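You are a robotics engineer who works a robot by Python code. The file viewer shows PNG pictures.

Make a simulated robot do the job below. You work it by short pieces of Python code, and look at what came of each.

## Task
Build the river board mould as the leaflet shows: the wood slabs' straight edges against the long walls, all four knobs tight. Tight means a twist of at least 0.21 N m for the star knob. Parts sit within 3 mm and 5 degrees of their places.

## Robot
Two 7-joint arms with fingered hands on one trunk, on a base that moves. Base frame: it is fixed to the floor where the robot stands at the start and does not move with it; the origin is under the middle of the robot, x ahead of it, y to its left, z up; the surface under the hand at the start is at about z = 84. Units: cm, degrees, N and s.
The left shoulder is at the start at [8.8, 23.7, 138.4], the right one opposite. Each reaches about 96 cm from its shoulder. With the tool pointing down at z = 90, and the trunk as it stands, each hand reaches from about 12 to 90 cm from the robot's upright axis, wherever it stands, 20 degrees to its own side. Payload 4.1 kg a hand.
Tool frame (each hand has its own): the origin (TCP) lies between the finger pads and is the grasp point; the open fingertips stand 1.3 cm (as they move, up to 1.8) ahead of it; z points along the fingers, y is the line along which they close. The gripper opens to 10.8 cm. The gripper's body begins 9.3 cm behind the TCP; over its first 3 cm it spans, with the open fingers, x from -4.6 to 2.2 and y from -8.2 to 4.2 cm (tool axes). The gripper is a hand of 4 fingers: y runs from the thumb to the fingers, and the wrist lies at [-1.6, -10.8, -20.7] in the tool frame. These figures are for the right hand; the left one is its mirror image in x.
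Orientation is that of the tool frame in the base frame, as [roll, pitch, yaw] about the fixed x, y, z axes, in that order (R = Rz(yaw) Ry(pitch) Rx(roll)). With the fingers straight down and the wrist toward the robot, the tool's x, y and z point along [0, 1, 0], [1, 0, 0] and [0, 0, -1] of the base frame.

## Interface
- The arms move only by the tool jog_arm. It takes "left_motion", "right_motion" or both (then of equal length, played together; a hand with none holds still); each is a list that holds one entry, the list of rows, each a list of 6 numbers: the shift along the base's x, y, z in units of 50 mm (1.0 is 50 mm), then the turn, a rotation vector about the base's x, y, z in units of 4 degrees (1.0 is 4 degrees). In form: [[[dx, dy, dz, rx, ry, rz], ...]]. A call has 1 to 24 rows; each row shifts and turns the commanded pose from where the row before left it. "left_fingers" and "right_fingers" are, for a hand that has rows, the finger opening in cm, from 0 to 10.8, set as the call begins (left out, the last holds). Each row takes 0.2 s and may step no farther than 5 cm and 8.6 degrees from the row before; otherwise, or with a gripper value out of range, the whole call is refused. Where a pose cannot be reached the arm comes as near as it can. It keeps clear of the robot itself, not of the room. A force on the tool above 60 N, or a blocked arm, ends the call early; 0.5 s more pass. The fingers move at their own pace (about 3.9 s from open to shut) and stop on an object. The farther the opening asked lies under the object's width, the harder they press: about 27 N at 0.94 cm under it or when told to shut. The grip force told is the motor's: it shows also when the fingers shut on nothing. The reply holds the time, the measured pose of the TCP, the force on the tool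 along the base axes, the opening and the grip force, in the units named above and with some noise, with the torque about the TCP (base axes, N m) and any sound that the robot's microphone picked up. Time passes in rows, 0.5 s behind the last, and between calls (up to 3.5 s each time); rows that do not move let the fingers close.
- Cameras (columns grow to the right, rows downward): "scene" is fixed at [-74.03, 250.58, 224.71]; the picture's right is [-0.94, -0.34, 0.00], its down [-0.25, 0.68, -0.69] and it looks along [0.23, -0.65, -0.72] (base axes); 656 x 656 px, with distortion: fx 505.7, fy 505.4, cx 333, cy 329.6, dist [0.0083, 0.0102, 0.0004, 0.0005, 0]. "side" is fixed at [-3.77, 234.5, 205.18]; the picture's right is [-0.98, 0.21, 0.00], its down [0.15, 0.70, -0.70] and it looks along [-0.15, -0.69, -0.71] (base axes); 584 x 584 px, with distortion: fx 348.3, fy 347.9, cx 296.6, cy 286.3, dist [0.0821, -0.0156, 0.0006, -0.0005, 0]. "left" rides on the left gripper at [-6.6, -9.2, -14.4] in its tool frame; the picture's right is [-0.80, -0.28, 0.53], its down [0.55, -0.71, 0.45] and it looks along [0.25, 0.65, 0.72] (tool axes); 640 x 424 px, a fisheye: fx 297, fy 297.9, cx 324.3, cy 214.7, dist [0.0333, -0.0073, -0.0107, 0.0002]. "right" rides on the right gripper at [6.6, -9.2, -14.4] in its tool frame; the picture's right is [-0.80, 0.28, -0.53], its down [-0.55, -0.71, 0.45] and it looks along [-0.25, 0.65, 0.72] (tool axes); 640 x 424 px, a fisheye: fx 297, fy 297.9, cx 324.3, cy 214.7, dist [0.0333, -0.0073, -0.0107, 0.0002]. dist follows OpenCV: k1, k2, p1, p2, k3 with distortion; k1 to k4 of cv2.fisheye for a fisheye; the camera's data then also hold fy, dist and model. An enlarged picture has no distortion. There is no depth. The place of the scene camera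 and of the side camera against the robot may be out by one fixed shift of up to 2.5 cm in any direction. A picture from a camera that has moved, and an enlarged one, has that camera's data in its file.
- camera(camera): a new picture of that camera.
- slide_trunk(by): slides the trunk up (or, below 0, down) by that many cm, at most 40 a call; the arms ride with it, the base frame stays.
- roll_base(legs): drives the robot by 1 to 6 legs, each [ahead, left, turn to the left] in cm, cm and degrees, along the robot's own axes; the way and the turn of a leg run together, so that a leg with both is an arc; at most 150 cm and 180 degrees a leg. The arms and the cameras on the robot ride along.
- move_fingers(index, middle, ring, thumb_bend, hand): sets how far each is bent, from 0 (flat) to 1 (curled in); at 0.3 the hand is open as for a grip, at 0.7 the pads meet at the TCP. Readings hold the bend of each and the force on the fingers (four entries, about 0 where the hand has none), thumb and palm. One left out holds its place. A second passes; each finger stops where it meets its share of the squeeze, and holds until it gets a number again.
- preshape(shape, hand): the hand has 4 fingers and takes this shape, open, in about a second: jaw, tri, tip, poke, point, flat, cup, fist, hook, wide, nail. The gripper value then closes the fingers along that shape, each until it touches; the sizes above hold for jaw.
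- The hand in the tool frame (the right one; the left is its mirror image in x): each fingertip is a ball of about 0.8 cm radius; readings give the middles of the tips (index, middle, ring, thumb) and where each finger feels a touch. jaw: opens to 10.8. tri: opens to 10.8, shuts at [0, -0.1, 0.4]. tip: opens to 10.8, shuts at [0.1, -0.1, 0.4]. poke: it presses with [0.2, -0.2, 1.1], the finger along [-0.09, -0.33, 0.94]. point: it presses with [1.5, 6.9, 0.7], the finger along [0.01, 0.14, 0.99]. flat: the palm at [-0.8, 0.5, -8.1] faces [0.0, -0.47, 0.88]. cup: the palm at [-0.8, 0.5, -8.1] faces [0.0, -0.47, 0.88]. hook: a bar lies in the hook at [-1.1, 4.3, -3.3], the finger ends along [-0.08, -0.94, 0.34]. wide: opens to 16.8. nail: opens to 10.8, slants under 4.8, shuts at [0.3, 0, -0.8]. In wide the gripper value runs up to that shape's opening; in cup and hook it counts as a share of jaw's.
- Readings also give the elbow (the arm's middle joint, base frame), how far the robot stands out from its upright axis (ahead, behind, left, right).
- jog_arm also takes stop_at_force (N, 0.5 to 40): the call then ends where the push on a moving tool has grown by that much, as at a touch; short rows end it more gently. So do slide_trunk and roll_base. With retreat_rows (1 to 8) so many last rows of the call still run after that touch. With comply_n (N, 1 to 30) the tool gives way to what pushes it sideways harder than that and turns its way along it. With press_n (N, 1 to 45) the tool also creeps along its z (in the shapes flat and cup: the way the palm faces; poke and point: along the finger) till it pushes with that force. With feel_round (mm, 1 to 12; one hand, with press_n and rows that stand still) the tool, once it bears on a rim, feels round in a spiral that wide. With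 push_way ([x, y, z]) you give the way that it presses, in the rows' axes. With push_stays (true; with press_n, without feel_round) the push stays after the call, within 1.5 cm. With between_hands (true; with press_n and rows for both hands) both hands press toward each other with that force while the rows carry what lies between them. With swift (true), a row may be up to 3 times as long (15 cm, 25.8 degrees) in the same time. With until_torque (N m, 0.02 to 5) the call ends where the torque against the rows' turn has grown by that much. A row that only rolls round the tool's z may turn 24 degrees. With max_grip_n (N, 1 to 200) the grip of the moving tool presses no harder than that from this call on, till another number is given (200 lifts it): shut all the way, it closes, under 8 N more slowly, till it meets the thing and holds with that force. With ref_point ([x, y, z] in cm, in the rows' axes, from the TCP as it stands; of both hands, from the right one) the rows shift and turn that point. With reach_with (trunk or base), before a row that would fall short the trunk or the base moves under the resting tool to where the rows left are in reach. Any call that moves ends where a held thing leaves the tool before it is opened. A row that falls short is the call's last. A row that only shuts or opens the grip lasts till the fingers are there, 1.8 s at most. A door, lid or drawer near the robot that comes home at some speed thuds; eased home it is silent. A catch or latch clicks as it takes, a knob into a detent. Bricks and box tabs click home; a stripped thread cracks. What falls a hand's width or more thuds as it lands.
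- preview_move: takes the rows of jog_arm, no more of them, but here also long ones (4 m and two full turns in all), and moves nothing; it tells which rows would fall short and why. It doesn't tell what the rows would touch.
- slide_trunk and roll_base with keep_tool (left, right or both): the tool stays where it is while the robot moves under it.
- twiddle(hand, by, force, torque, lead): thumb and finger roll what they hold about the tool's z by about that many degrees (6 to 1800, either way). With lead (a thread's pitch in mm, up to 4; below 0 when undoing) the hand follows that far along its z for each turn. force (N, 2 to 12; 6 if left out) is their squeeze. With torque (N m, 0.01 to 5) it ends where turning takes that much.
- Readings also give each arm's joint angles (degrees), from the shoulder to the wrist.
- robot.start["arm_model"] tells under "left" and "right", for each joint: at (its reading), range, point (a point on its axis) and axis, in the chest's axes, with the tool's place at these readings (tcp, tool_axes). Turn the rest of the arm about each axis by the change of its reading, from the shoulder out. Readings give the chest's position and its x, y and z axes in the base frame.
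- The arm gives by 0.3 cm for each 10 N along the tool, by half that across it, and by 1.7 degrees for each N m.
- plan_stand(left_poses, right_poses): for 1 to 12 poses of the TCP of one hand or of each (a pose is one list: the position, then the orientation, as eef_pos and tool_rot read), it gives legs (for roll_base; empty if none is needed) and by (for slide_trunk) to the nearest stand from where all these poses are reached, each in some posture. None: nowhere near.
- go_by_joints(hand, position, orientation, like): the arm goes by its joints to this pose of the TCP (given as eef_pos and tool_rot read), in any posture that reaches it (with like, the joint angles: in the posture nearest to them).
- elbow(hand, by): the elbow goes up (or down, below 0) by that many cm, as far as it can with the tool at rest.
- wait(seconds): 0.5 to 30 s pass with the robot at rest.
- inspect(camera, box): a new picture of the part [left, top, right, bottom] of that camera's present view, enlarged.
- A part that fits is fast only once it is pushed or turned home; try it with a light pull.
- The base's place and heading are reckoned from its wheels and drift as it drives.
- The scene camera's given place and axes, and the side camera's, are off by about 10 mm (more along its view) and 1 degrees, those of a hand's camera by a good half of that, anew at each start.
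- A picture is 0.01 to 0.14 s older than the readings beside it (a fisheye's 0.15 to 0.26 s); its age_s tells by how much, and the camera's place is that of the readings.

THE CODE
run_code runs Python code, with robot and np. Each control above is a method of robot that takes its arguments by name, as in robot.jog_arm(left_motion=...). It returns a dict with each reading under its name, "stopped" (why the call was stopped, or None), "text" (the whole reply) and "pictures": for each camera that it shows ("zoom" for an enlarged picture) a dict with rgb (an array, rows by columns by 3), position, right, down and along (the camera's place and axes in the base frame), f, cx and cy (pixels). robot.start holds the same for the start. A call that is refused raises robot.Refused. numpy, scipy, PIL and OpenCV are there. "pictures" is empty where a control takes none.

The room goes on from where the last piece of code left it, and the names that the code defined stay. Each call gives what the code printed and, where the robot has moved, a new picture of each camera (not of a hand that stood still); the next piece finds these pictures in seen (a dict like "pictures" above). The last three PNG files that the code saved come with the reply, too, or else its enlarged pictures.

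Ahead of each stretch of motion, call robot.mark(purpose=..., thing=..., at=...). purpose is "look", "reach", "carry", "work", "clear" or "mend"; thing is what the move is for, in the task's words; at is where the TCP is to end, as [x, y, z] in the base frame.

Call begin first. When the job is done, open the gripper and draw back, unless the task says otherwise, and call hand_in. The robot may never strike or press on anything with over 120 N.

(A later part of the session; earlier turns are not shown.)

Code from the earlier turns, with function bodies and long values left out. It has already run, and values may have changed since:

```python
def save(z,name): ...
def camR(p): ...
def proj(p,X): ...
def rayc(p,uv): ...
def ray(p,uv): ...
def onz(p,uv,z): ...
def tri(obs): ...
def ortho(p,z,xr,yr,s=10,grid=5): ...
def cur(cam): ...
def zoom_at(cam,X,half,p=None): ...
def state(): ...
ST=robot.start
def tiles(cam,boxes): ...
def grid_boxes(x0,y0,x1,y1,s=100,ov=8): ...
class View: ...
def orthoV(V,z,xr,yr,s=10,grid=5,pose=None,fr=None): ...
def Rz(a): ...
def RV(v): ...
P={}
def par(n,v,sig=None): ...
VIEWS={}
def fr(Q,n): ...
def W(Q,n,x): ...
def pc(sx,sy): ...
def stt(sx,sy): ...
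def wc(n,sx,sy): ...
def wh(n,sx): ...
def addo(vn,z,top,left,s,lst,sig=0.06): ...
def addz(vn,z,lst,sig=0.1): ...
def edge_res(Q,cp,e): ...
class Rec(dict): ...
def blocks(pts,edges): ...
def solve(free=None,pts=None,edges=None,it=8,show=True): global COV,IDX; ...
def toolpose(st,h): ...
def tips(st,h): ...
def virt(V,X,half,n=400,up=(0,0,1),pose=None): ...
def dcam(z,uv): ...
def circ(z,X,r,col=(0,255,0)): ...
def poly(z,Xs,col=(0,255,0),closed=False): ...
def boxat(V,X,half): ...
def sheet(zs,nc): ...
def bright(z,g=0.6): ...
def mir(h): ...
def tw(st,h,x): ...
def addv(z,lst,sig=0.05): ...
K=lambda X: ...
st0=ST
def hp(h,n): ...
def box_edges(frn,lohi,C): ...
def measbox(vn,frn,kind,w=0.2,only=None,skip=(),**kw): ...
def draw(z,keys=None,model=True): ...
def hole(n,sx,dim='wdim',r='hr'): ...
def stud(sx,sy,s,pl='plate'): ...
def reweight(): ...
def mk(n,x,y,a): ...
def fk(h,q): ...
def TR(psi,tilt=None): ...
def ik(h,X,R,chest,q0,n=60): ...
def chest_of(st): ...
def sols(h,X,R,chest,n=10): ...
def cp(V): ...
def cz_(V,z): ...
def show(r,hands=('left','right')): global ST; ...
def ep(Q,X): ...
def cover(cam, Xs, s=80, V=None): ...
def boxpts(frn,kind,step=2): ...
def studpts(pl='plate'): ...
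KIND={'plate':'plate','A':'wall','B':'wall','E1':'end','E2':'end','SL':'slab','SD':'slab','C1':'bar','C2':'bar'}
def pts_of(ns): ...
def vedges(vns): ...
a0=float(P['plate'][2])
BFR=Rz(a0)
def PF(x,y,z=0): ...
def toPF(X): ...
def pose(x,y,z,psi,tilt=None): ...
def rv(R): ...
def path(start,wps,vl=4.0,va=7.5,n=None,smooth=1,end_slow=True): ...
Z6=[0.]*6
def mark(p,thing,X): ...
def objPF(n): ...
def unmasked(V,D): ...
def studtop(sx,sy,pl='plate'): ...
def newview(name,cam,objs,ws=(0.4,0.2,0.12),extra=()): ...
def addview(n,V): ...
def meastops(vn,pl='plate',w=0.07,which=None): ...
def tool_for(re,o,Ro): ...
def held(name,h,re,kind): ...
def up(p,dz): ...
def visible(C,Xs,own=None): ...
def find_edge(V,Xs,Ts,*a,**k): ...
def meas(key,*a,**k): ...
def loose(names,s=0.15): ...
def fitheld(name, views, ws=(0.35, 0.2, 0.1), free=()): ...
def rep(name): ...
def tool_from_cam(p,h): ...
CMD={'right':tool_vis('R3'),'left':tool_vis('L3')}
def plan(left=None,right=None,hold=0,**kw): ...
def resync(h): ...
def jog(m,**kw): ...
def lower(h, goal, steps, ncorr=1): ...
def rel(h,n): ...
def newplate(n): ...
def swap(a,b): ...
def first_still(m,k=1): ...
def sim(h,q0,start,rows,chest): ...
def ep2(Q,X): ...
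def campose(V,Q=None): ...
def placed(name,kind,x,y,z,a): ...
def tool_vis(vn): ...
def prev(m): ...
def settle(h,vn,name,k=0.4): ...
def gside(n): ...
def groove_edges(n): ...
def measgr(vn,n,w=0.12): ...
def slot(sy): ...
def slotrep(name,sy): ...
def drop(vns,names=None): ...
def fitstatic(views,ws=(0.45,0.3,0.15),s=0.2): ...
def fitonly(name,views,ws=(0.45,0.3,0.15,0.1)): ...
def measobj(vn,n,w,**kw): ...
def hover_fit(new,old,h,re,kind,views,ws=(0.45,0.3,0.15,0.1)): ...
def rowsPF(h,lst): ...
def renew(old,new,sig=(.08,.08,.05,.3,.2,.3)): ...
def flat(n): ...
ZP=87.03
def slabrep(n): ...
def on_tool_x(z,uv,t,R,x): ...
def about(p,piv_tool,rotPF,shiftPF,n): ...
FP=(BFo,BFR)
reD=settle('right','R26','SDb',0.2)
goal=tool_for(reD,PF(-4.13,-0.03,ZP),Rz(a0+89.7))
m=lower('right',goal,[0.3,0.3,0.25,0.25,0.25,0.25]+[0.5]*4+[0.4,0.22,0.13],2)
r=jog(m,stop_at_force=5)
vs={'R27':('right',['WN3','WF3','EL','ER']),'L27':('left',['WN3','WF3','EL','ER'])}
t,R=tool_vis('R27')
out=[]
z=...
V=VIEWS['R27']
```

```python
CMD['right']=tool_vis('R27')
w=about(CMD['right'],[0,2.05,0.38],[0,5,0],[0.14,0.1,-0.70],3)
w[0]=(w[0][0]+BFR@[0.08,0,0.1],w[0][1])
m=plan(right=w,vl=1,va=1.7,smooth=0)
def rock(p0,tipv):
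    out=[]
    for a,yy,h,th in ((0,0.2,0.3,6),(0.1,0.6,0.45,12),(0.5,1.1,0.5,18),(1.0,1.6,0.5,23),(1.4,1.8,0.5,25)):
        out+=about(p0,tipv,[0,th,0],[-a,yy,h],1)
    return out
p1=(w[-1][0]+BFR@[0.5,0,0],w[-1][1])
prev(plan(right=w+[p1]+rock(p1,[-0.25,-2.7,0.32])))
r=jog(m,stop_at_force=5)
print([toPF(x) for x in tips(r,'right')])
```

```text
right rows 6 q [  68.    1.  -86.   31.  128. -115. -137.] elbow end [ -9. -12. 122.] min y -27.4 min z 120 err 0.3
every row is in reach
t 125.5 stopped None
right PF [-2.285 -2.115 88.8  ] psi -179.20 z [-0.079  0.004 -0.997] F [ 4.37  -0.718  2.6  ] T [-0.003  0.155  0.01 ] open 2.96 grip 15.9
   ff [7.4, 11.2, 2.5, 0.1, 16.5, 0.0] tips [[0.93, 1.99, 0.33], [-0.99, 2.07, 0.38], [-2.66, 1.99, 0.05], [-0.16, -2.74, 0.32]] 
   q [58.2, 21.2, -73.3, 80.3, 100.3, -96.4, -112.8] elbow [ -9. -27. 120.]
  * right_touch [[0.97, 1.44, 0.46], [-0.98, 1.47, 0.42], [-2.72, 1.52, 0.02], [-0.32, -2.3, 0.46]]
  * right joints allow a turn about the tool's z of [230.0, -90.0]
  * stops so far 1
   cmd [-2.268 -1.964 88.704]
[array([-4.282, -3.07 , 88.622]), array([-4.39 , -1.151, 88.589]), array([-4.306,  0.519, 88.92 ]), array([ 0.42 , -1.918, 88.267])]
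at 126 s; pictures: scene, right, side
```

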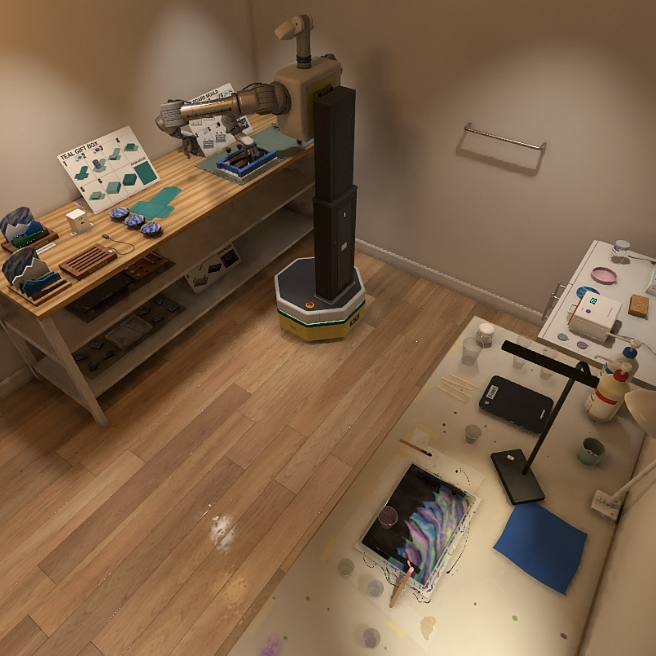

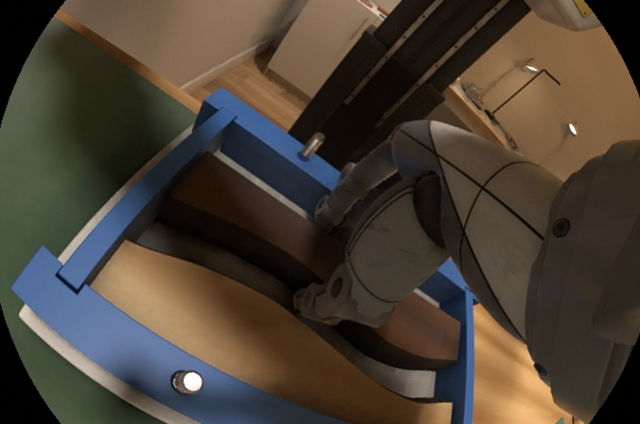

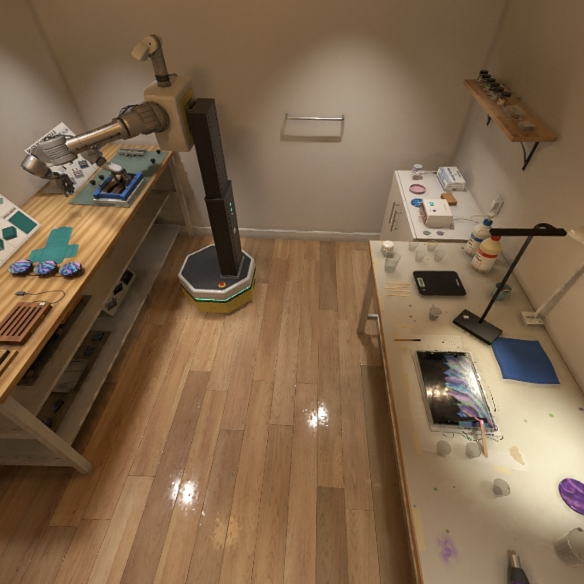

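```python
mark('clear','dark wood slab',CMD['right'][0]+BFR@[0.66,0,0])
r=jog(rowsPF('right',[(0.22,0,0)]*3),right_fingers=3.7)
print([toPF(x) for x in tips(r,'right')])
if r['stopped'] is None and r['right_grasp_force']<3:
    p0=CMD['right']; w=[]
    for a,yy,h,th in ((0,0.1,0.3,3),(0.03,0.5,0.55,6),(0.12,1.2,0.7,9),(0.2,1.9,0.75,12)): w+=about(p0,[-0.25,-2.7,0.32],[0,th,0],[a,yy,h],1)
    m=plan(right=w,vl=2,va=3.01,smooth=0)
    if prev(m):
        mark('work','dark wood slab',w[-1][0]+BFR@[-3.7,0,0]); r=jog(m); print([toPF(x) for x in tips(r,'right')])
V=View('left',[]); V.add([boxat(V,PF(-2,0,90),9)]); save(bright(virt(V,PF(-2,0,90),9,700)),'a.png')
```

```text
t 126.6 stopped None
right PF [-1.753 -1.973 88.62 ] psi -179.10 z [-0.075  0.004 -0.997] F [-2.419  0.448 -0.3  ] T [ 0.007  0.012 -0.01 ] open 3.62 grip 0.2
   ff [0.1, 0.0, 0.1, 0.0, 3.1, 0.0] tips [[0.91, 2.4, 0.37], [-1.0, 2.34, 0.48], [-2.68, 2.42, 0.16], [-0.25, -2.91, 0.27]] 
   q [58.4, 20.5, -73.3, 78.7, 100.1, -96.7, -113.8] elbow [ -9. -27. 120.]
  * right_touch [None, None, None, [0.01, -3.65, 0.41]]
  * right joints allow a turn about the tool's z of [230.0, -90.0]
  * stops so far 1
   cmd [-1.608 -1.964 88.704]
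[array([-4.161, -2.917, 88.426]), array([-4.137, -1.006, 88.322]), array([-4.217,  0.671, 88.656]), array([ 1.124, -1.679, 88.134])]
right rows 4 q [  62.   10.  -71.   56.  108. -108. -123.] elbow end [ -8. -20. 120.] min y -25.2 min z 120 err 0.0
every row is in reach
t 128.0 stopped None
right PF [-1.471 -0.238 89.91 ] psi -179.18 z [-0.279  0.005 -0.96 ] F [-3.326  0.707  0.5  ] T [-0.003  0.01  -0.01 ] open 3.89 grip 0.1
   ff [0.1, 0.0, 0.0, 0.1, 3.6, 0.1] tips [[0.91, 2.4, 0.37], [-1.0, 2.34, 0.48], [-2.68, 2.42, 0.16], [-0.31, -3.2, 0.32]] 
   q [62.1, 12.3, -72.6, 59.4, 109.9, -105.6, -121.7] elbow [ -8. -21. 120.]
  * right_touch [None, None, None, [-0.05, -4.3, 0.22]]
  * right joints allow a turn about the tool's z of [270.0, -60.0]
  * stops so far 1
   cmd [-1.238 -0.064 89.996]
[array([-3.869, -1.177, 90.216]), array([-3.863,  0.734, 90.111]), array([-3.869,  2.411, 90.455]), array([ 1.509,  0.116, 88.713])]
at 128 s; pictures: scene, right, side, a.png
```

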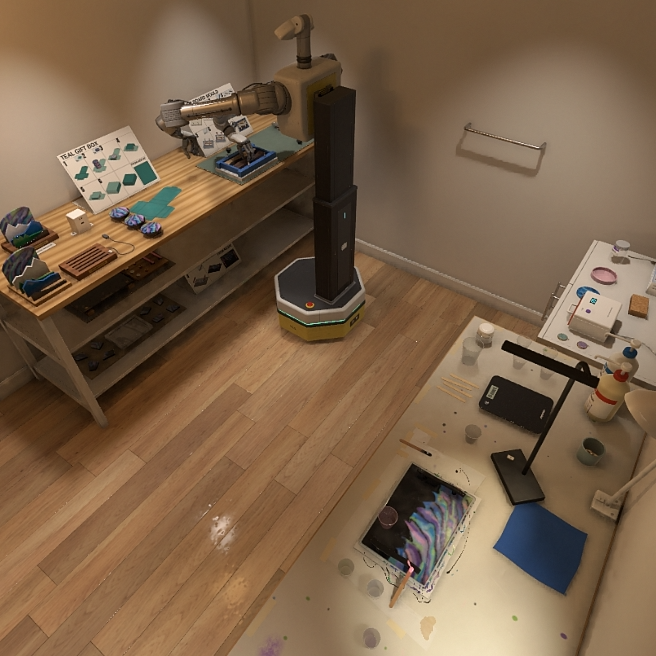

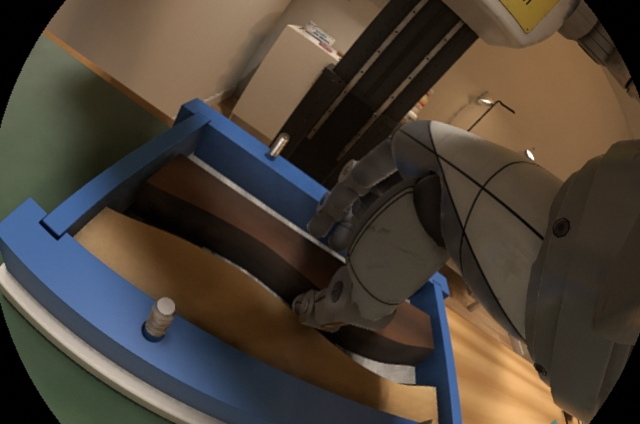

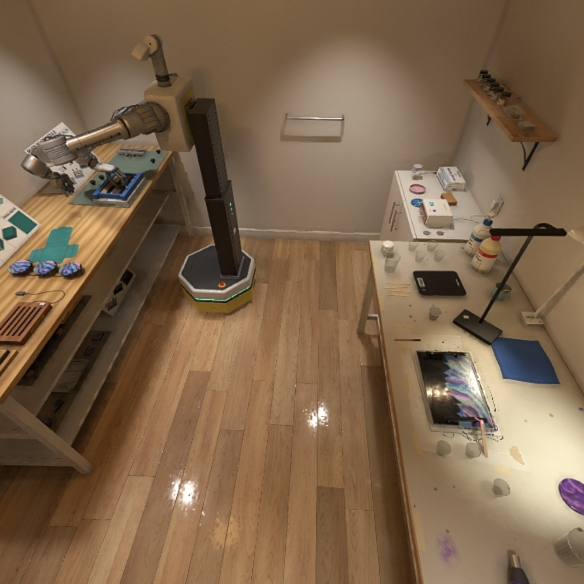

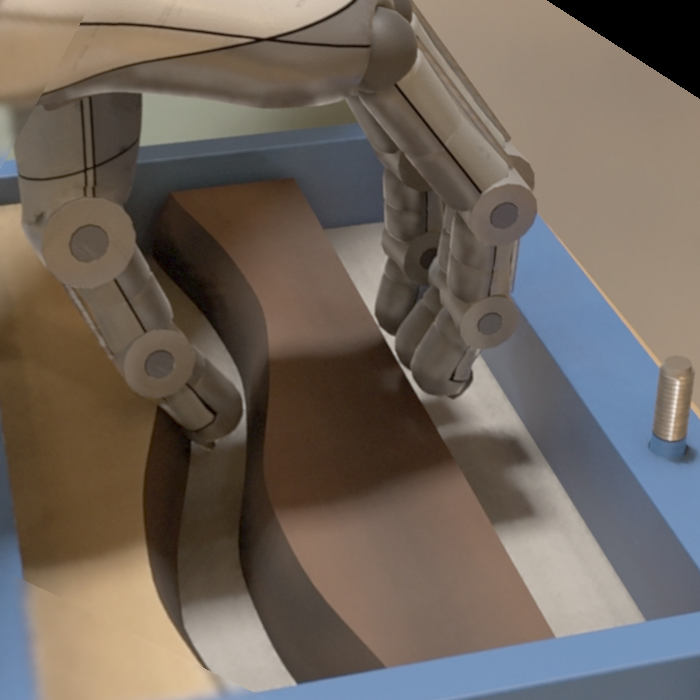

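```python
r=jog(rowsPF('right',[(-0.35,0,0.35)]))
r=show(robot.move_fingers(index=0.24,middle=0.24,ring=0.24,hand='right'),['right'])
T=[toPF(x) for x in tips(r,'right')]; print(T)
if r['stopped'] is None and min(t[2] for t in T[:3])>91.5:
    need=T[3][0]-(-6.85+4.05+0.7); print(need)
    n=int((need-0.3)/0.5); rest=need-0.3-0.5*n
    m=rowsPF('right',[(-0.5,0,-0.18)]*2+[(-0.5,0,0)]*(n-2)+[(-rest-0.1,0,0),(-0.2,0,0)]+[(-0.12,0,0)]*5)
    r=jog(m,stop_at_force=4)
    print([toPF(x) for x in tips(r,'right')])
    par('SDd',list(PF(-6.83,0,ZP))+[0,0,a0+89.75],[.5,.3,.05,.3,.2,2]); KIND['SDd']='slab'; swap('SDc','SDd')
    vs={'R28':('right',['WN3','WF3','EL','ER']),'L28':('left',['WN3','WF3','EL','ER'])}
    for vn,(cam,objs) in vs.items(): addview(vn,cover(cam,pts_of(objs+['SDd']),s=100))
    fitstatic(vs); fitonly('SDd',vs,(0.25,0.15,0.1)); slabrep('SDd')
    save(255*(np.hstack([orthoV(VIEWS[v],ZP+2.2,(-11,11),(-16,16),25,grid=0,pose=campose(VIEWS[v]),fr=FP) for v in ('L28','R28')])/255)**0.6,'a.png')
```

```text
t 128.7 stopped None
right PF [-1.668 -0.169 90.32 ] psi -179.21 z [-0.279  0.003 -0.96 ] F [ 0.536 -0.054  0.1  ] T [-0.025  0.014 -0.01 ] open 4.15 grip 0.1
   ff [0.0, 0.0, 0.0, 0.1, 0.3, 0.0] tips [[0.91, 2.4, 0.37], [-1.0, 2.34, 0.48], [-2.68, 2.42, 0.16], [-0.34, -3.71, 0.27]] 
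   q [63.0, 13.3, -74.4, 61.2, 111.9, -104.2, -120.9] elbow [ -8. -21. 121.]
  * right_touch [None, None, None, [-0.05, -4.54, 0.45]]
  * right joints allow a turn about the tool's z of [270.0, -60.0]
  * stops so far 1
   cmd [-1.588 -0.064 90.346]
t 130.0 stopped None
right PF [-1.7   -0.168 90.32 ] psi -179.21 z [-0.279  0.003 -0.96 ] F [ 0.261  0.179 -0.3  ] T [0.016 0.015 0.   ] open 7.93 grip 0.1
   ff [0.0, 0.0, 0.0, 0.0, 0.1, 0.0] tips [[0.91, 5.86, 0.27], [-1.0, 5.83, 0.61], [-2.77, 5.89, 0.05], [-0.34, -3.71, 0.26]] 
   q [63.0, 13.3, -74.4, 61.2, 111.9, -104.2, -120.9] elbow [ -8. -21. 121.]
  * left_mean force [0.01, 0.13, 0.04]
  * right_mean force [-0.11, -0.21, 0.0]
  * stops so far 1
[array([-7.392, -1.15 , 91.689]), array([-7.479,  0.761, 91.368]), array([-7.4  ,  2.528, 91.935]), array([ 1.787,  0.22 , 89.038])]
at 130 s; pictures: scene, right, side
```

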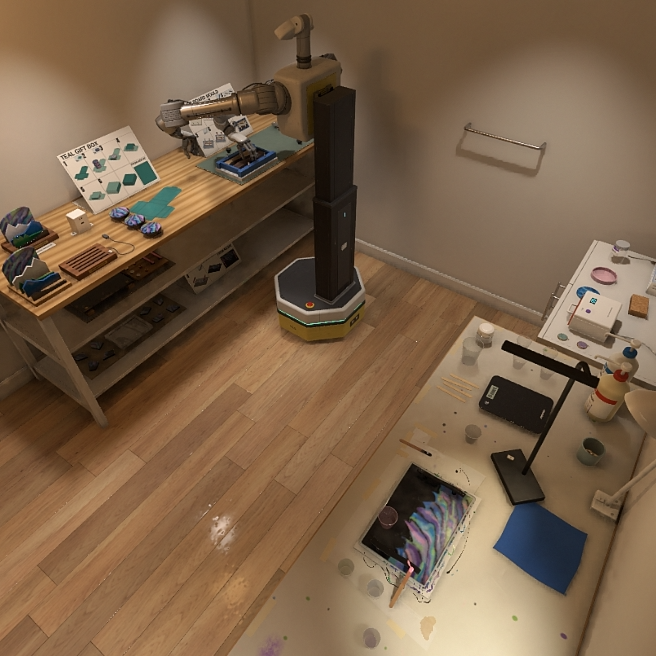

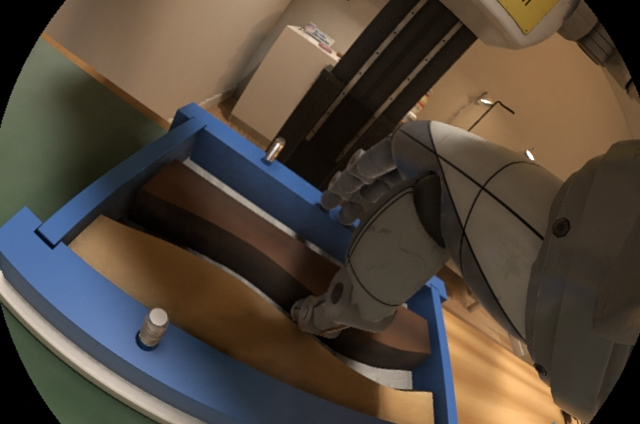

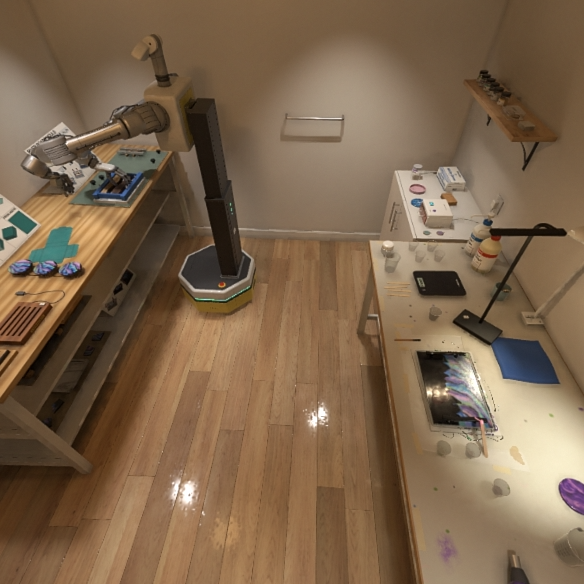

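```python
m=rowsPF('right',[(-0.5,0,-0.05)]+[(-0.5,0,0)]*4+[(-0.5,0,-0.1),(-0.45,0,-0.15),(-0.3,0,-0.05),(-0.2,0,0)]+[(-0.12,0,0)]*4)
r=jog(m,stop_at_force=4)
print([toPF(x) for x in tips(r,'right')])
par('SDd',list(PF(-6.83,0,ZP))+[0,0,a0+89.75],[.5,.3,.05,.3,.2,2]); KIND['SDd']='slab'; swap('SDc','SDd')
vs={'R28':('right',['WN3','WF3','EL','ER']),'L28':('left',['WN3','WF3','EL','ER'])}
for vn,(cam,objs) in vs.items(): addview(vn,cover(cam,pts_of(objs+['SDd']),s=100))
fitstatic(vs); fitonly('SDd',vs,(0.25,0.15,0.1)); slabrep('SDd')
save(255*(np.hstack([orthoV(VIEWS[v],ZP+2.2,(-11,11),(-16,16),25,grid=0,pose=campose(VIEWS[v]),fr=FP) for v in ('L28','R28')])/255)**0.6,'a.png')
```

```text
t 133.2 stopped stopped in row 13 (right hand): the force on the tool changed by as much as was asked; the commanded pose now lies on the row's line, as far along as the tool got
right PF [-5.772 -0.079 89.99 ] psi -179.47 z [-0.274  0.001 -0.962] F [ 1.567 -0.381  1.7  ] T [-0.029 -0.081 -0.05 ] open 9.47 grip 1.2
   ff [0.1, 0.1, 0.1, 0.1, 2.1, 0.0] tips [[1.02, 7.13, -0.03], [-1.02, 7.26, 0.32], [-2.87, 7.23, -0.37], [-0.35, -3.72, 0.27]] 
   q [59.9, 17.5, -74.7, 74.0, 111.6, -100.2, -113.4] elbow [ -9. -25. 120.]
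  * right_touch [None, None, None, [-0.51, -3.37, 0.82]]
  * right joints allow a turn about the tool's z of [210.0, -80.0]
  * stops so far 1
  * stopped in row 13 (right hand) the force on the tool changed by as much as was asked; the commanded pose now lies on the row's line, as far along as the tool got
   cmd [-6.018 -0.064 89.996]
   resync [-5.814  0.009 90.004]
[array([-12.613,  -1.158,  91.969]), array([-12.85 ,   0.882,  91.675]), array([-12.646,   2.731,  92.337]), array([-2.271,  0.302, 88.712])]
v_R28 [-0.057 -0.009 -0.029 -0.11  -0.001  0.128] +- [0.022 0.016 0.008 0.05  0.06  0.03 ]
v_L28 [ 0.311  0.224  0.137  0.355  0.004 -0.012] +- [0.018 0.014 0.018 0.022 0.028 0.022]
SDd [54.742 17.075 87.04   0.07   0.052 73.801] +- [0.015 0.017 0.013 0.267 0.088 0.103]
v_R28 [-0.057 -0.01  -0.031 -0.122  0.002  0.139] +- [0.022 0.016 0.008 0.049 0.059 0.029]
v_L28 [ 0.31   0.223  0.134  0.352  0.006 -0.011] +- [0.018 0.014 0.018 0.022 0.028 0.022]
SDd PF [-6.865  0.184 87.04 ] rpy [ 0.07   0.052 89.833]
EL ['gap 0.00 above rim -3.21', 'gap -0.02 above rim -3.19']
ER ['gap 0.40 above rim -3.15', 'gap 0.39 above rim -3.15']
at 133 s; pictures: scene, right, side, a.png
```

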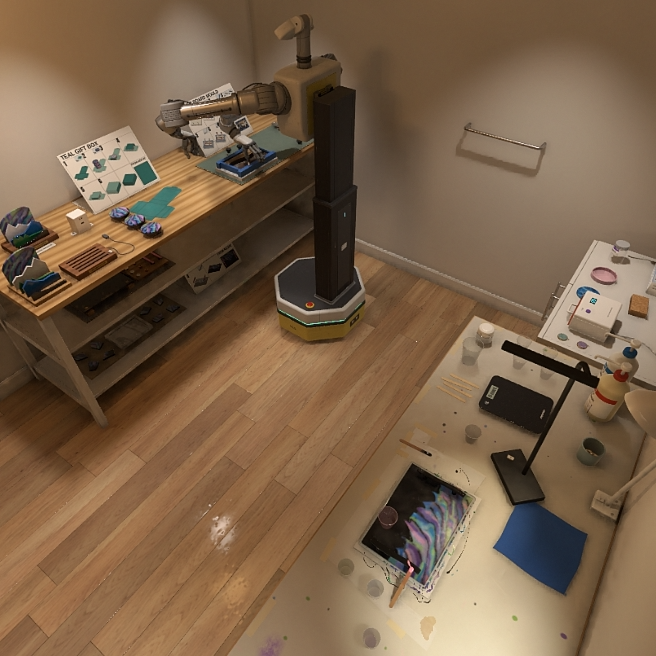

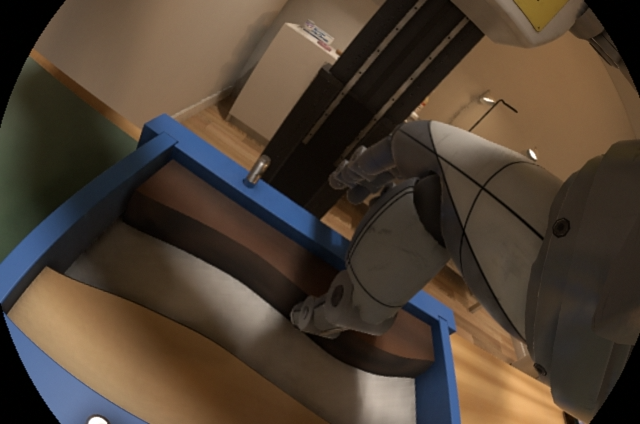

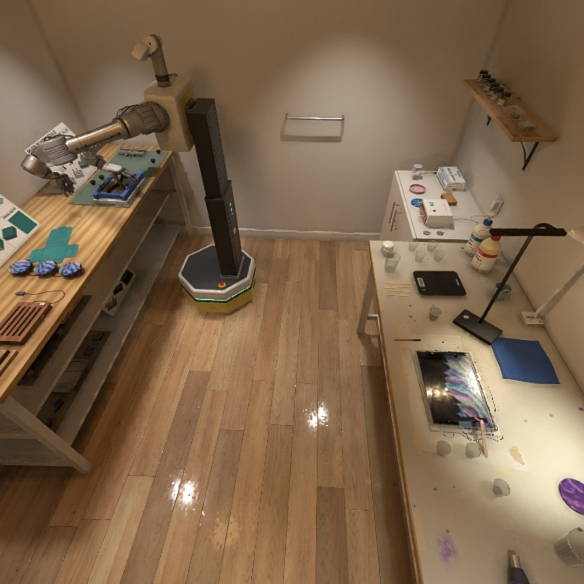

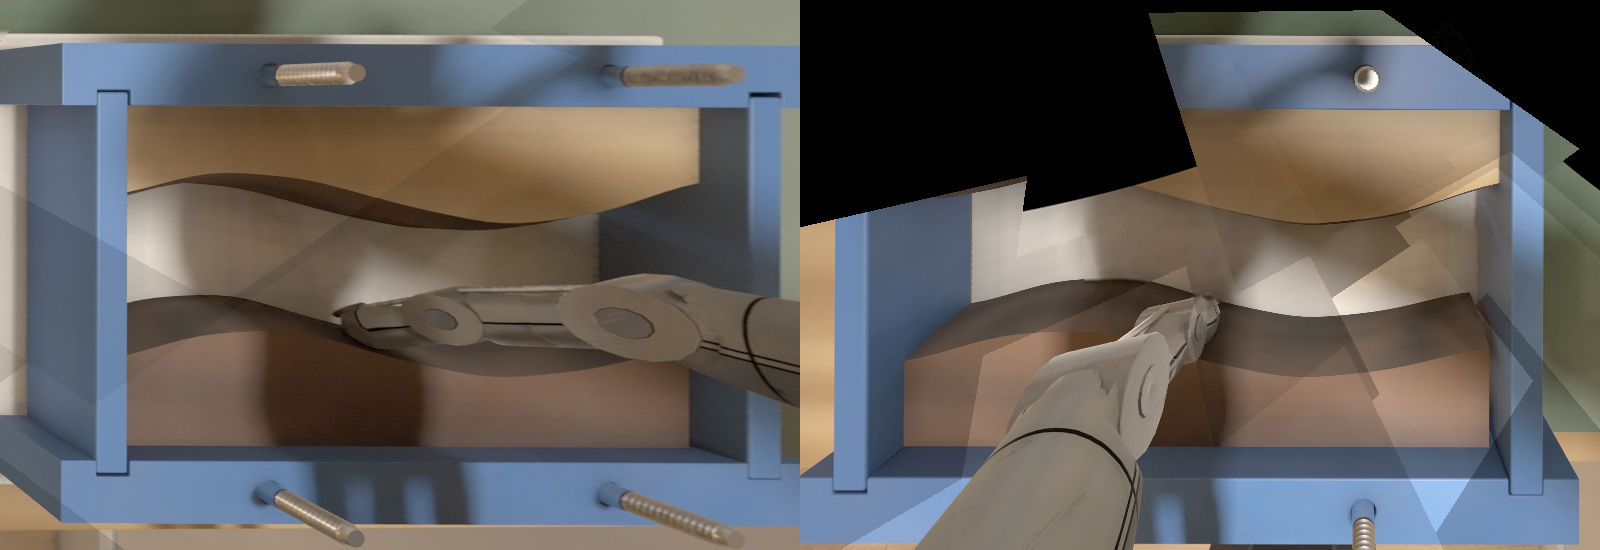

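```python
CMD['right']=tool_vis('R28')
for vn in ('R24','R25','R19','R6'):
    s=VIEWS[vn].st; print(vn,s['stands out'],toPF(s['right_eef_pos']),toPF(s['right_elbow']),s['chest position'])
ch=chest_of(ST)
for nm,p in (('C1+',pose(12.2,-47.7,87.3,90)),('barR-',pose(0,-6.5,91,-90)),('barR- up',pose(0,-6.5,96,-90)),('barL-',pose(0,6.5,91,-90)),('C2-',pose(12.7,-53.1,87.3,-90))):
    for dz in (0,-8,5):
        s=sols('right',p[0],p[1],(ch[0]+[0,0,dz],ch[1]))
        print(nm,dz,'NONE' if not s else [(t[0].round(),t[1].round(),round(t[2])) for t in [max(s,key=lambda t:t[2])]])
t0=CMD['right']
m=plan(right=[(t0[0]+BFR@[1.5,0,6],t0[1]),pose(12.2,-47.7,95,90),pose(12.2,-47.7,87.3,90)],vl=[2.5,4,2.5]); prev(m)
# wrist housing outline from the start pictures
t,R=toolpose(st0,'right'); t=ep(P,t)
Vs=VIEWS['S0']; z=bright(virt(Vs,t+R@[0,-10,-19],16,600)); zd=bright(virt(VIEWS['D0'],t+R@[0,-10,-19],16,600))
for zz in (z,zd):
    for y in range(-20,-3,2):
        for h in range(-32,-10,2): circ(zz,t+R@[-1.6,y,h],0.08,(255,0,0) if y%10==0 else (0,255,0))
save(sheet([z,zd],2),'a.png')
```

```text
R24 [70.2, 28.9, 56.9, 62.0] [  5.85  -41.178  89.24 ] [-23.702 -52.791 125.01 ] [13.39, 30.53, 137.47]
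R25 [70.2, 28.9, 56.9, 61.1] [  5.6   -41.468  86.13 ] [-23.037 -51.882 123.17 ] [13.39, 30.53, 137.48]
R19 [70.8, 28.9, 57.0, 53.3] [ 14.04  -26.734  86.15 ] [-16.959 -43.851 119.91 ] [13.38, 30.71, 137.51]
R6 [62.5, 28.9, 67.3, 61.3] [  4.136 -32.462  86.95 ] [-24.524 -51.851 121.79 ] [13.25, 30.71, 137.49]
C1+ 0 NONE
C1+ -8 [(array([  53.,   58.,  -59.,   46.,  122.,  -80., -102.]), array([-16., -48., 121.]), 35)]
C1+ 5 NONE
barR- 0 [(array([  16.,  -23.,  -18.,   80.,  -53., -114.,  104.]), array([-33.,  -5., 104.]), 0)]
barR- -8 [(array([  71.,   27.,  -88.,  111.,   75., -115., -170.]), array([ -6., -29., 120.]), 0)]
barR- 5 [(array([  14.,  -23.,  -16.,   73.,  -52., -107.,  109.]), array([-33.,  -6., 109.]), 0)]
barR- up 0 [(array([  67.,   26.,  -88.,  108.,   70., -115., -172.]), array([ -7., -29., 125.]), 0)]
barR- up -8 [(array([  77.,   30.,  -87.,  115.,   83., -115., -168.]), array([ -5., -29., 125.]), 0)]
barR- up 5 [(array([  16.,  -23.,  -18.,   80.,  -53., -114.,  104.]), array([-33.,  -5., 109.]), 0)]
barL- 0 NONE
barL- -8 [(array([  76.,    9.,  -87.,   93.,   80., -115., -169.]), array([ -5., -16., 120.]), 0)]
barL- 5 NONE
C2- 0 [(array([ 52.,  57., -87.,  73.,  50., -74., 135.]), array([-17., -48., 126.]), 37)]
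C2- -8 [(array([ 57.,  64., -86.,  84.,  54., -81., 135.]), array([-18., -51., 123.]), 34)]
C2- 5 [(array([ 49.,  51., -88.,  63.,  49., -70., 134.]), array([-17., -46., 128.]), 38)]
right rows 20 q [  50.   41.  -31.   23.   94.  -88. -113.] elbow end [-13. -41. 122.] min y -49.0 min z 121 err 2.7
right hand would fall short: row 19, 20 (row 19: the arm is stretched; short by 0.6 cm and 0.0 degrees; the last pose is in reach with the trunk moved by -5.0 cm; with reach_with the robot looks for a place from which the rows are in reach)
right fingertips at the last pose, as now bent (base frame): [[60.8, -27.3, 87.2], [62.6, -27.6, 86.9], [64.4, -28.2, 87.5], [59.1, -38.1, 86.9]]
at 133 s; pictures: scene, side, a.png
```

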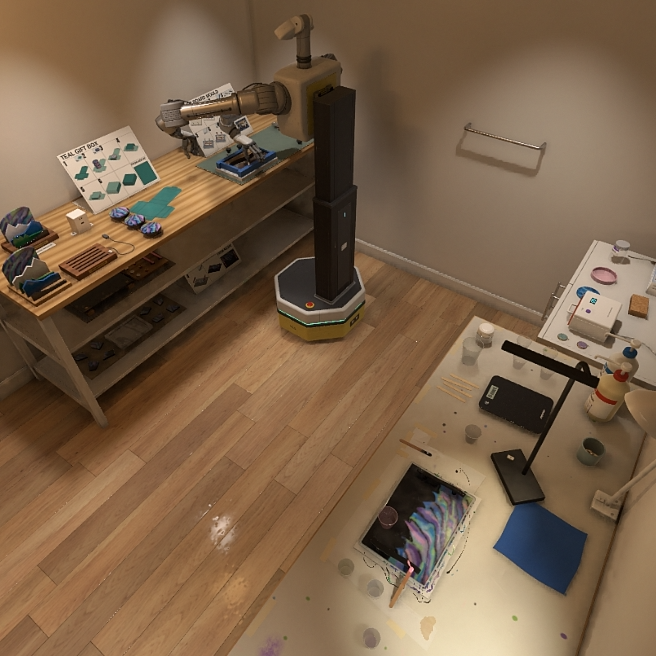

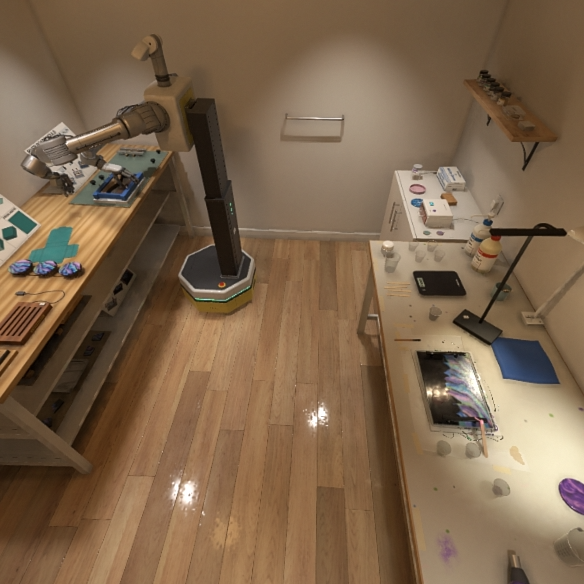

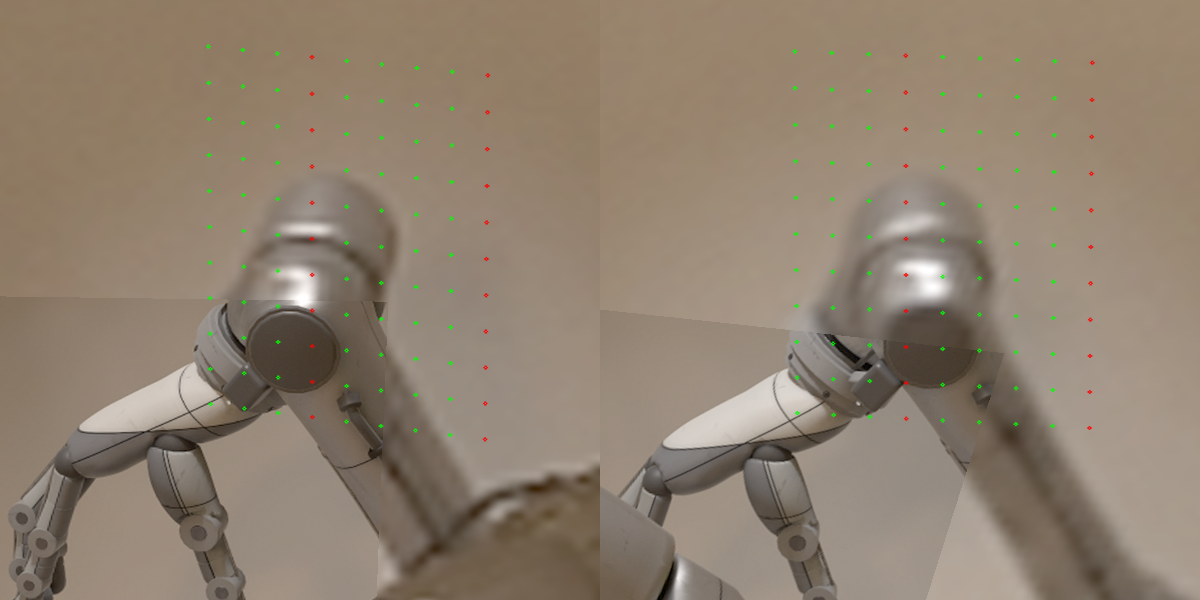

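```python
ch=(chest_of(ST)[0]+[0,0,-7],chest_of(ST)[1])
seq=[('C1',[(t0[0]+BFR@[1.5,0,6],t0[1]),pose(12.2,-47.7,95,90),pose(12.2,-47.7,87.3,90)]),
('C1p',[pose(12.2,-47.7,95,90),pose(0,6.5,96,90),pose(0,6.5,91,90)]),('C2',[pose(0,6.5,96,90),pose(6,-24,96,0),pose(12.5,-53,95,-90),pose(12.5,-53,87.3,-90)]),
('C2p',[pose(12.5,-53,96,-90),pose(6,-30,96,0),pose(0,-6.5,96,90),pose(0,-6.5,91,90)]),('K3',[pose(0,-6.5,96,90),pose(-6.4,-39,94,30),pose(-6.4,-39,87,30)]),('K3p',[pose(-6.4,-39,96,30),pose(-8,6.5,94,45)]),('K4',[pose(-5.4,-53.3,94,0),pose(-5.4,-53.3,87,0)]),('K4p',[pose(-5.4,-53.3,96,0),pose(-8,-6.5,94,45)])]
s=t0; q=ST['right_joint angles']
for nm,w in seq:
    o=sim('right',q,s,path(s,w),ch); q=o[-1][0]; s=w[-1]; ys=[]
    for qq,_,_ in o:
        _,_,p,a=fk('right',qq); ys.append([toPF(ch[1]@x+ch[0])[1] for x in (p[5],p[5]-8.5*a[5],p[5]+3*a[5])])
    print(nm,q.round(),'elbow end',o[-1][1].round(),'min y %.0f min z %.0f err %.1f'%(min(t[1][1] for t in o),min(t[1][2] for t in o),max(t[2] for t in o)),'wrist/housing min y',np.min(ys,0).round(1))
```

```text
C1 [  52.   56.  -57.   44.  120.  -81. -102.] elbow end [-16. -48. 121.] min y -51 min z 117 err 0.0 wrist/housing min y [-58.5 -51.9 -60.9]
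C1p [ 60.  37. -79. 112.  67. -46.  -4.] elbow end [-10. -36. 117.] min y -53 min z 117 err 0.0 wrist/housing min y [-58.5 -51.8 -60.9]
C2 [ 35.  52. -45.  79.  30. -95. 117.] elbow end [-22. -49. 112.] min y -53 min z 112 err 0.0 wrist/housing min y [-42.2 -36.1 -44.3]
C2p [ 55.  53. -75. 118.  78. -44. -19.] elbow end [-15. -46. 120.] min y -56 min z 113 err 0.0 wrist/housing min y [-42.2 -36.1 -44.3]
K3 [  7.  87. -54. 122.  28. -20.  41.] elbow end [-40. -60. 126.] min y -60 min z 121 err 0.0 wrist/housing min y [-45.8 -42.7 -47. ]
K3p [ 41.  29. -74. 132.  18. -82.  53.] elbow end [-17. -35. 105.] min y -60 min z 105 err 0.0 wrist/housing min y [-45.8 -42.7 -46.9]
K4 [ -7.  88. -40. 109.  19. -20.  70.] elbow end [-43. -60. 127.] min y -60 min z 106 err 0.0 wrist/housing min y [-54.9 -52.5 -56. ]
K4p [ 32.  50. -67. 141.  22. -71.  46.] elbow end [-24. -48. 110.] min y -60 min z 110 err 0.0 wrist/housing min y [-54.9 -52.6 -55.9]
at 133 s; pictures: none, as the robot has not moved
```

```python
t0=CMD['right']; c=(t0[0]+BFR@[1.5,0,6.5],t0[1])
mark('clear','dark wood slab',c[0]); r=jog(plan(right=[(t0[0]+BFR@[0.8,0,0.7],t0[1]),c],vl=[1.2,2.5],smooth=1))
gC=(W(P,'C1',[-0.25,0.08,P['bdim'][2]-0.25]),TR(P['C1'][2]+90+1.2))
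m=plan(right=[up(gC,10.5)],vl=4,smooth=2)
if r['stopped'] is None and prev(m):
    mark('reach','clamp bar',gC[0]); r=jog(m,right_fingers=3.3)
    if r['stopped'] is None:
        r=show(robot.slide_trunk(by=-7,keep_tool='left')); resync('right'); resync('left'); print(r['stands out'],r['chest position'])
        vs={'R29':('right',['C1','C2'])}
        for vn,(cam,objs) in vs.items(): addview(vn,cover(cam,pts_of(objs),s=100))
        fitstatic(vs); print(toPF(tool_vis('R29')[0]),toPF(gC[0]))
        save(sheet([draw(bright(virt(VIEWS['R29'],PF(11,-49,87),11,700,up=(0,1,0))))],1),'a.png')
```

```text
t 134.6 stopped None
right PF [-4.221 -0.227 96.45 ] psi -179.34 z [-0.274  0.002 -0.962] F [-0.384 -0.111 -1.   ] T [0.021 0.037 0.   ] open 9.28 grip 0.0
   ff [0.0, 0.0, 0.0, 0.0, 0.0, 0.1] tips [[1.02, 7.13, -0.03], [-1.02, 7.26, 0.32], [-2.87, 7.23, -0.37], [-0.33, -3.52, 0.22]] 
   q [66.5, 21.2, -75.0, 78.4, 119.3, -100.7, -110.4] elbow [ -7. -26. 125.]
  * right joints allow a turn about the tool's z of [250.0, -80.0]
  * stops so far 1
   cmd [-4.318  0.061 96.532]
right rows 15 q [  56.   60.  -63.   50.  125.  -80. -101.] elbow end [-17. -49. 131.] min y -49.7 min z 125 err 0.0
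every row is in reach
t 138.6 stopped None
right PF [ 12.185 -47.692  97.7  ] psi 91.67 z [-0.002 -0.    -1.   ] F [-0.192 -0.055  0.1  ] T [-0.032  0.001 -0.01 ] open 3.32 grip 0.1
   ff [0.0, 0.0, 0.0, 0.0, 0.1, 0.0] tips [[0.8, 2.33, 0.47], [-0.99, 2.49, 0.47], [-2.94, 2.38, -0.09], [-0.12, -2.56, 0.37]] 
   q [55.2, 61.6, -62.5, 52.3, 125.1, -79.7, -99.8] elbow [-17. -50. 131.]
  * right joints allow a turn about the tool's z of [60.0, -20.0]
  * stops so far 1
   cmd [ 12.183 -47.678  97.848]
t 140.4 stopped None
left PF [13.077 25.969 97.96 ] psi -88.23 z [ 0.003  0.005 -1.   ] F [ 1.181  0.236 -0.6  ] T [-0.006  0.019 -0.04 ] open 2.74 grip 0.1
   ff [0.1, 0.1, 0.1, 0.0, 0.0, 0.0] tips [[-0.93, 2.07, 0.46], [0.9, 2.15, 0.4], [2.77, 2.2, 0.03], [0.07, -2.36, 0.35]] 
   q [71.1, 63.5, -79.7, 93.0, 121.2, -51.2, -59.5] elbow [-14.  52. 131.]
right PF [ 12.277 -47.686  90.99 ] psi 91.67 z [-0.     0.002 -1.   ] F [ 1.414  0.511 -0.1  ] T [ 0.045  0.023 -0.01 ] open 3.32 grip 0.1
   ff [0.1, 0.0, 0.1, 0.0, 0.0, 0.1] tips [[0.8, 2.33, 0.47], [-0.99, 2.49, 0.47], [-2.94, 2.38, -0.09], [-0.12, -2.56, 0.37]] 
   q [55.4, 61.5, -62.8, 52.3, 125.3, -79.5, -99.9] elbow [-17. -50. 124.]
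  * stops so far 1
[70.3, 28.9, 58.2, 65.5] [13.38, 30.59, 130.51]
v_R29 [ 0.021  0.079  0.03  -0.026  0.049 -0.024] +- [0.048 0.02  0.012 0.046 0.108 0.049]
[ 12.332 -47.572  90.899] [ 12.183 -47.678  87.348]
at 140 s; pictures: scene, right, side, a.png
```

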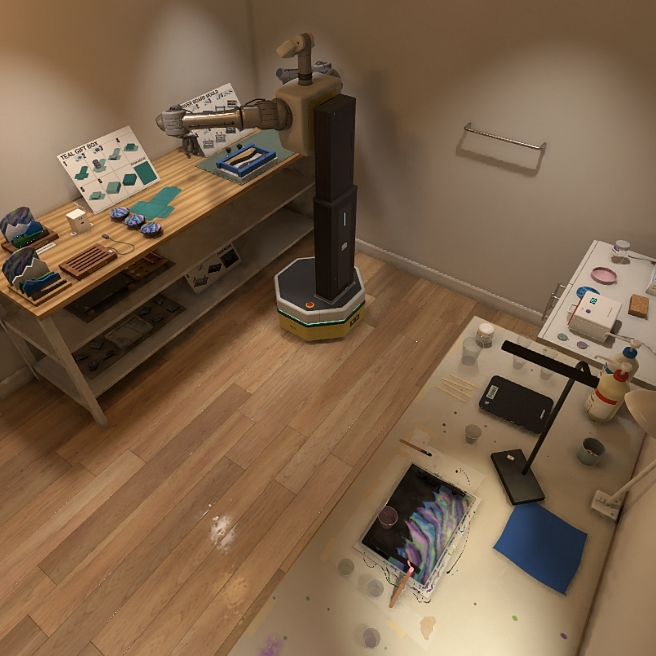

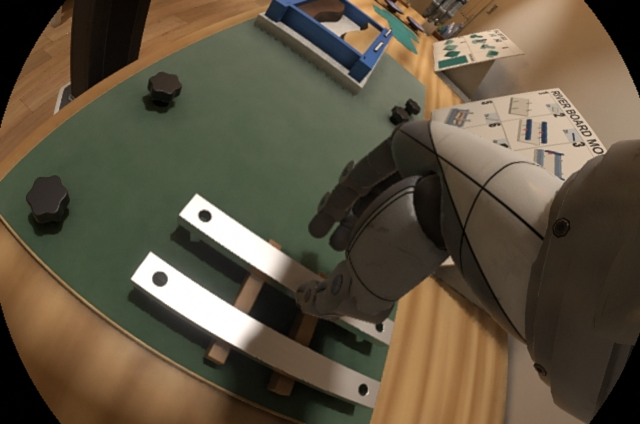

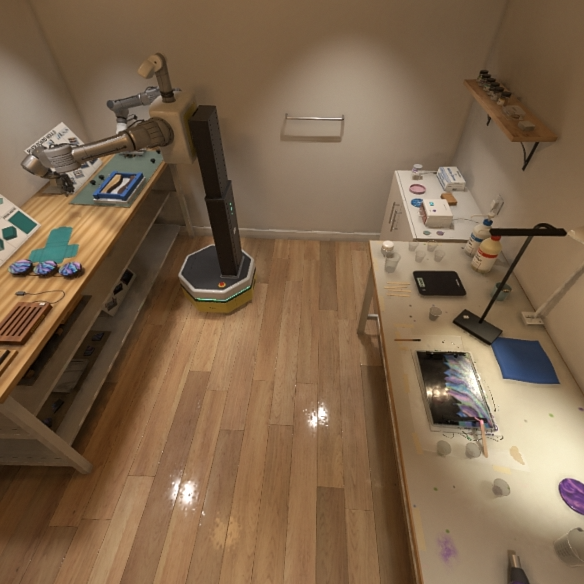

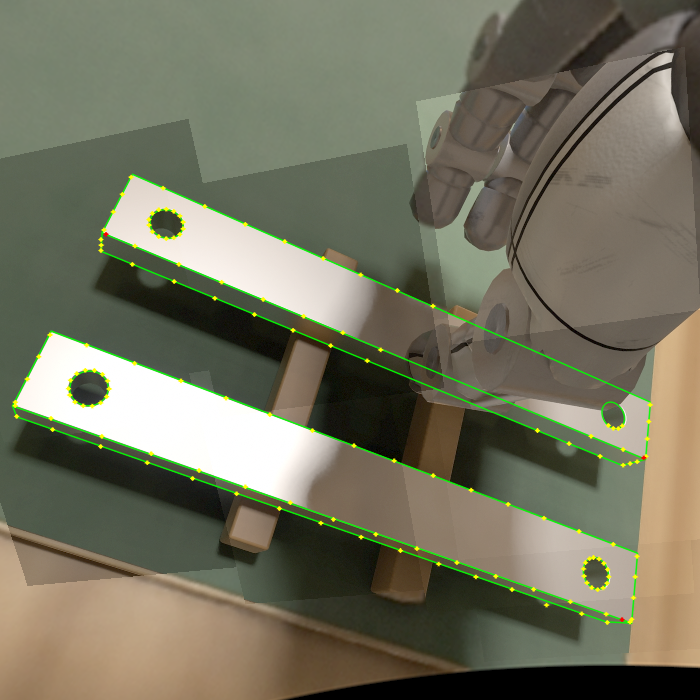

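```python
solve(['C1','C2','bdim','bth','bhr','v_R29','v_R24','v_R25'],[],vedges(['R29','R24','R25','R0','R1','S0']),show=['C1','C2','bdim','bth','bhr'])
CMD['right']=tool_vis('R29')
r=jog(lower('right',gC,[0.7,0.8,0.8,0.6,0.4,0.2],2))
if r['stopped'] is None and np.linalg.norm(r['right_contact_force'])<3:
    r=jog({'right_motion':[[Z6]]},right_fingers=0,max_grip_n=17)
    held('C1a','right',rel('right','C1'),'bar'); swap('C1','C1a')
    vs={'R30':('right',['C2']),'L30':('left',['WN3','WF3','ER','EL'])}
    for vn,(cam,objs) in vs.items(): addview(vn,cover(cam,pts_of(objs+['C1a']),s=100))
    fitstatic(vs); fitonly('C1a',{'R30':0}); rep('C1a'); print(toPF(tool_vis('R30')[0]))
    VIEWS['L30'].add([boxat(VIEWS['L30'],PF(12.4,-47,87),11)])
    save(sheet([draw(bright(virt(VIEWS['R30'],PF(11,-49,87),11,700,up=(0,1,0)))),bright(virt(VIEWS['L30'],PF(12.4,-47,87),11,700))],2),'a.png')
```

```text
C1 [ 60.047 -34.332 -16.091] +- [0.005 0.004 0.021]
C2 [ 58.55  -39.512 -16.098] +- [0.006 0.005 0.031]
bdim [9.46  1.085 2.745 7.989] +- [0.005 0.002 0.007 0.002]
bth [1.171] +- [0.047]
bhr [0.473] +- [0.002]
corr [-0.149 -0.107 -3.549] [-0.16   0.03  -0.402] sum steps 3.5
t 141.8 stopped None
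right PF [ 12.193 -47.648  87.31 ] psi 91.07 z [-0.004  0.003 -1.   ] F [-0.22   0.041  0.1  ] T [ 0.003 -0.01  -0.02 ] open 3.32 grip 0.1
   ff [0.0, 0.0, 0.0, 0.0, 0.0, 0.0] tips [[0.8, 2.33, 0.47], [-0.99, 2.49, 0.47], [-2.94, 2.38, -0.09], [-0.12, -2.56, 0.37]] 
   q [53.5, 57.6, -61.6, 46.3, 123.8, -79.5, -103.2] elbow [-16. -49. 122.]
  * right joints allow a turn about the tool's z of [60.0, -10.0]
  * stops so far 1
   cmd [ 12.183 -47.678  87.397]
t 143.3 stopped None
right PF [ 12.166 -47.624  87.31 ] psi 91.07 z [-0.002  0.003 -1.   ] F [ 0.756 -0.094  0.3  ] T [ 0.012 -0.007  0.   ] open 1.71 grip 16.8
   ff [9.2, 4.0, 2.5, 0.0, 16.1, 0.1] tips [[0.74, 1.49, 0.48], [-0.98, 1.38, 0.42], [-2.83, 1.33, 0.09], [-0.1, -1.8, 0.28]] 
   q [53.4, 57.7, -61.6, 46.5, 123.8, -79.3, -103.1] elbow [-16. -49. 122.]
  * left_mean force [0.0, -0.04, 0.05]
  * right_mean force [-0.08, 0.05, 0.22]
  * right_touch [[0.85, 1.07, 0.44], [-0.87, 0.9, 0.4], [-2.78, 0.82, 0.07], [-0.11, -1.3, 0.38]]
  * right joints allow a turn about the tool's z of [60.0, -10.0]
  * stops so far 1
   cmd [ 12.183 -47.678  87.397]
v_R30 [-0.018 -0.085  0.005  0.089 -0.045  0.074] +- [0.052 0.016 0.016 0.041 0.124 0.068]
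v_L30 [ 0.119  0.189  0.14   0.325 -0.097  0.045] +- [0.018 0.014 0.018 0.022 0.029 0.022]
C1a [ 59.989 -34.443  84.873  -0.398   0.018 -17.607] +- [0.015 0.033 0.035 0.514 0.332 0.207]
v_R30 [-0.018 -0.085  0.005  0.089 -0.045  0.074] +- [0.052 0.016 0.016 0.041 0.124 0.068]
C1a PF [ 12.405 -47.881  84.873] rpy [-0.398  0.018 -1.575]
[ 12.126 -47.646  87.341]
at 143 s; pictures: scene, right, side, a.png
```

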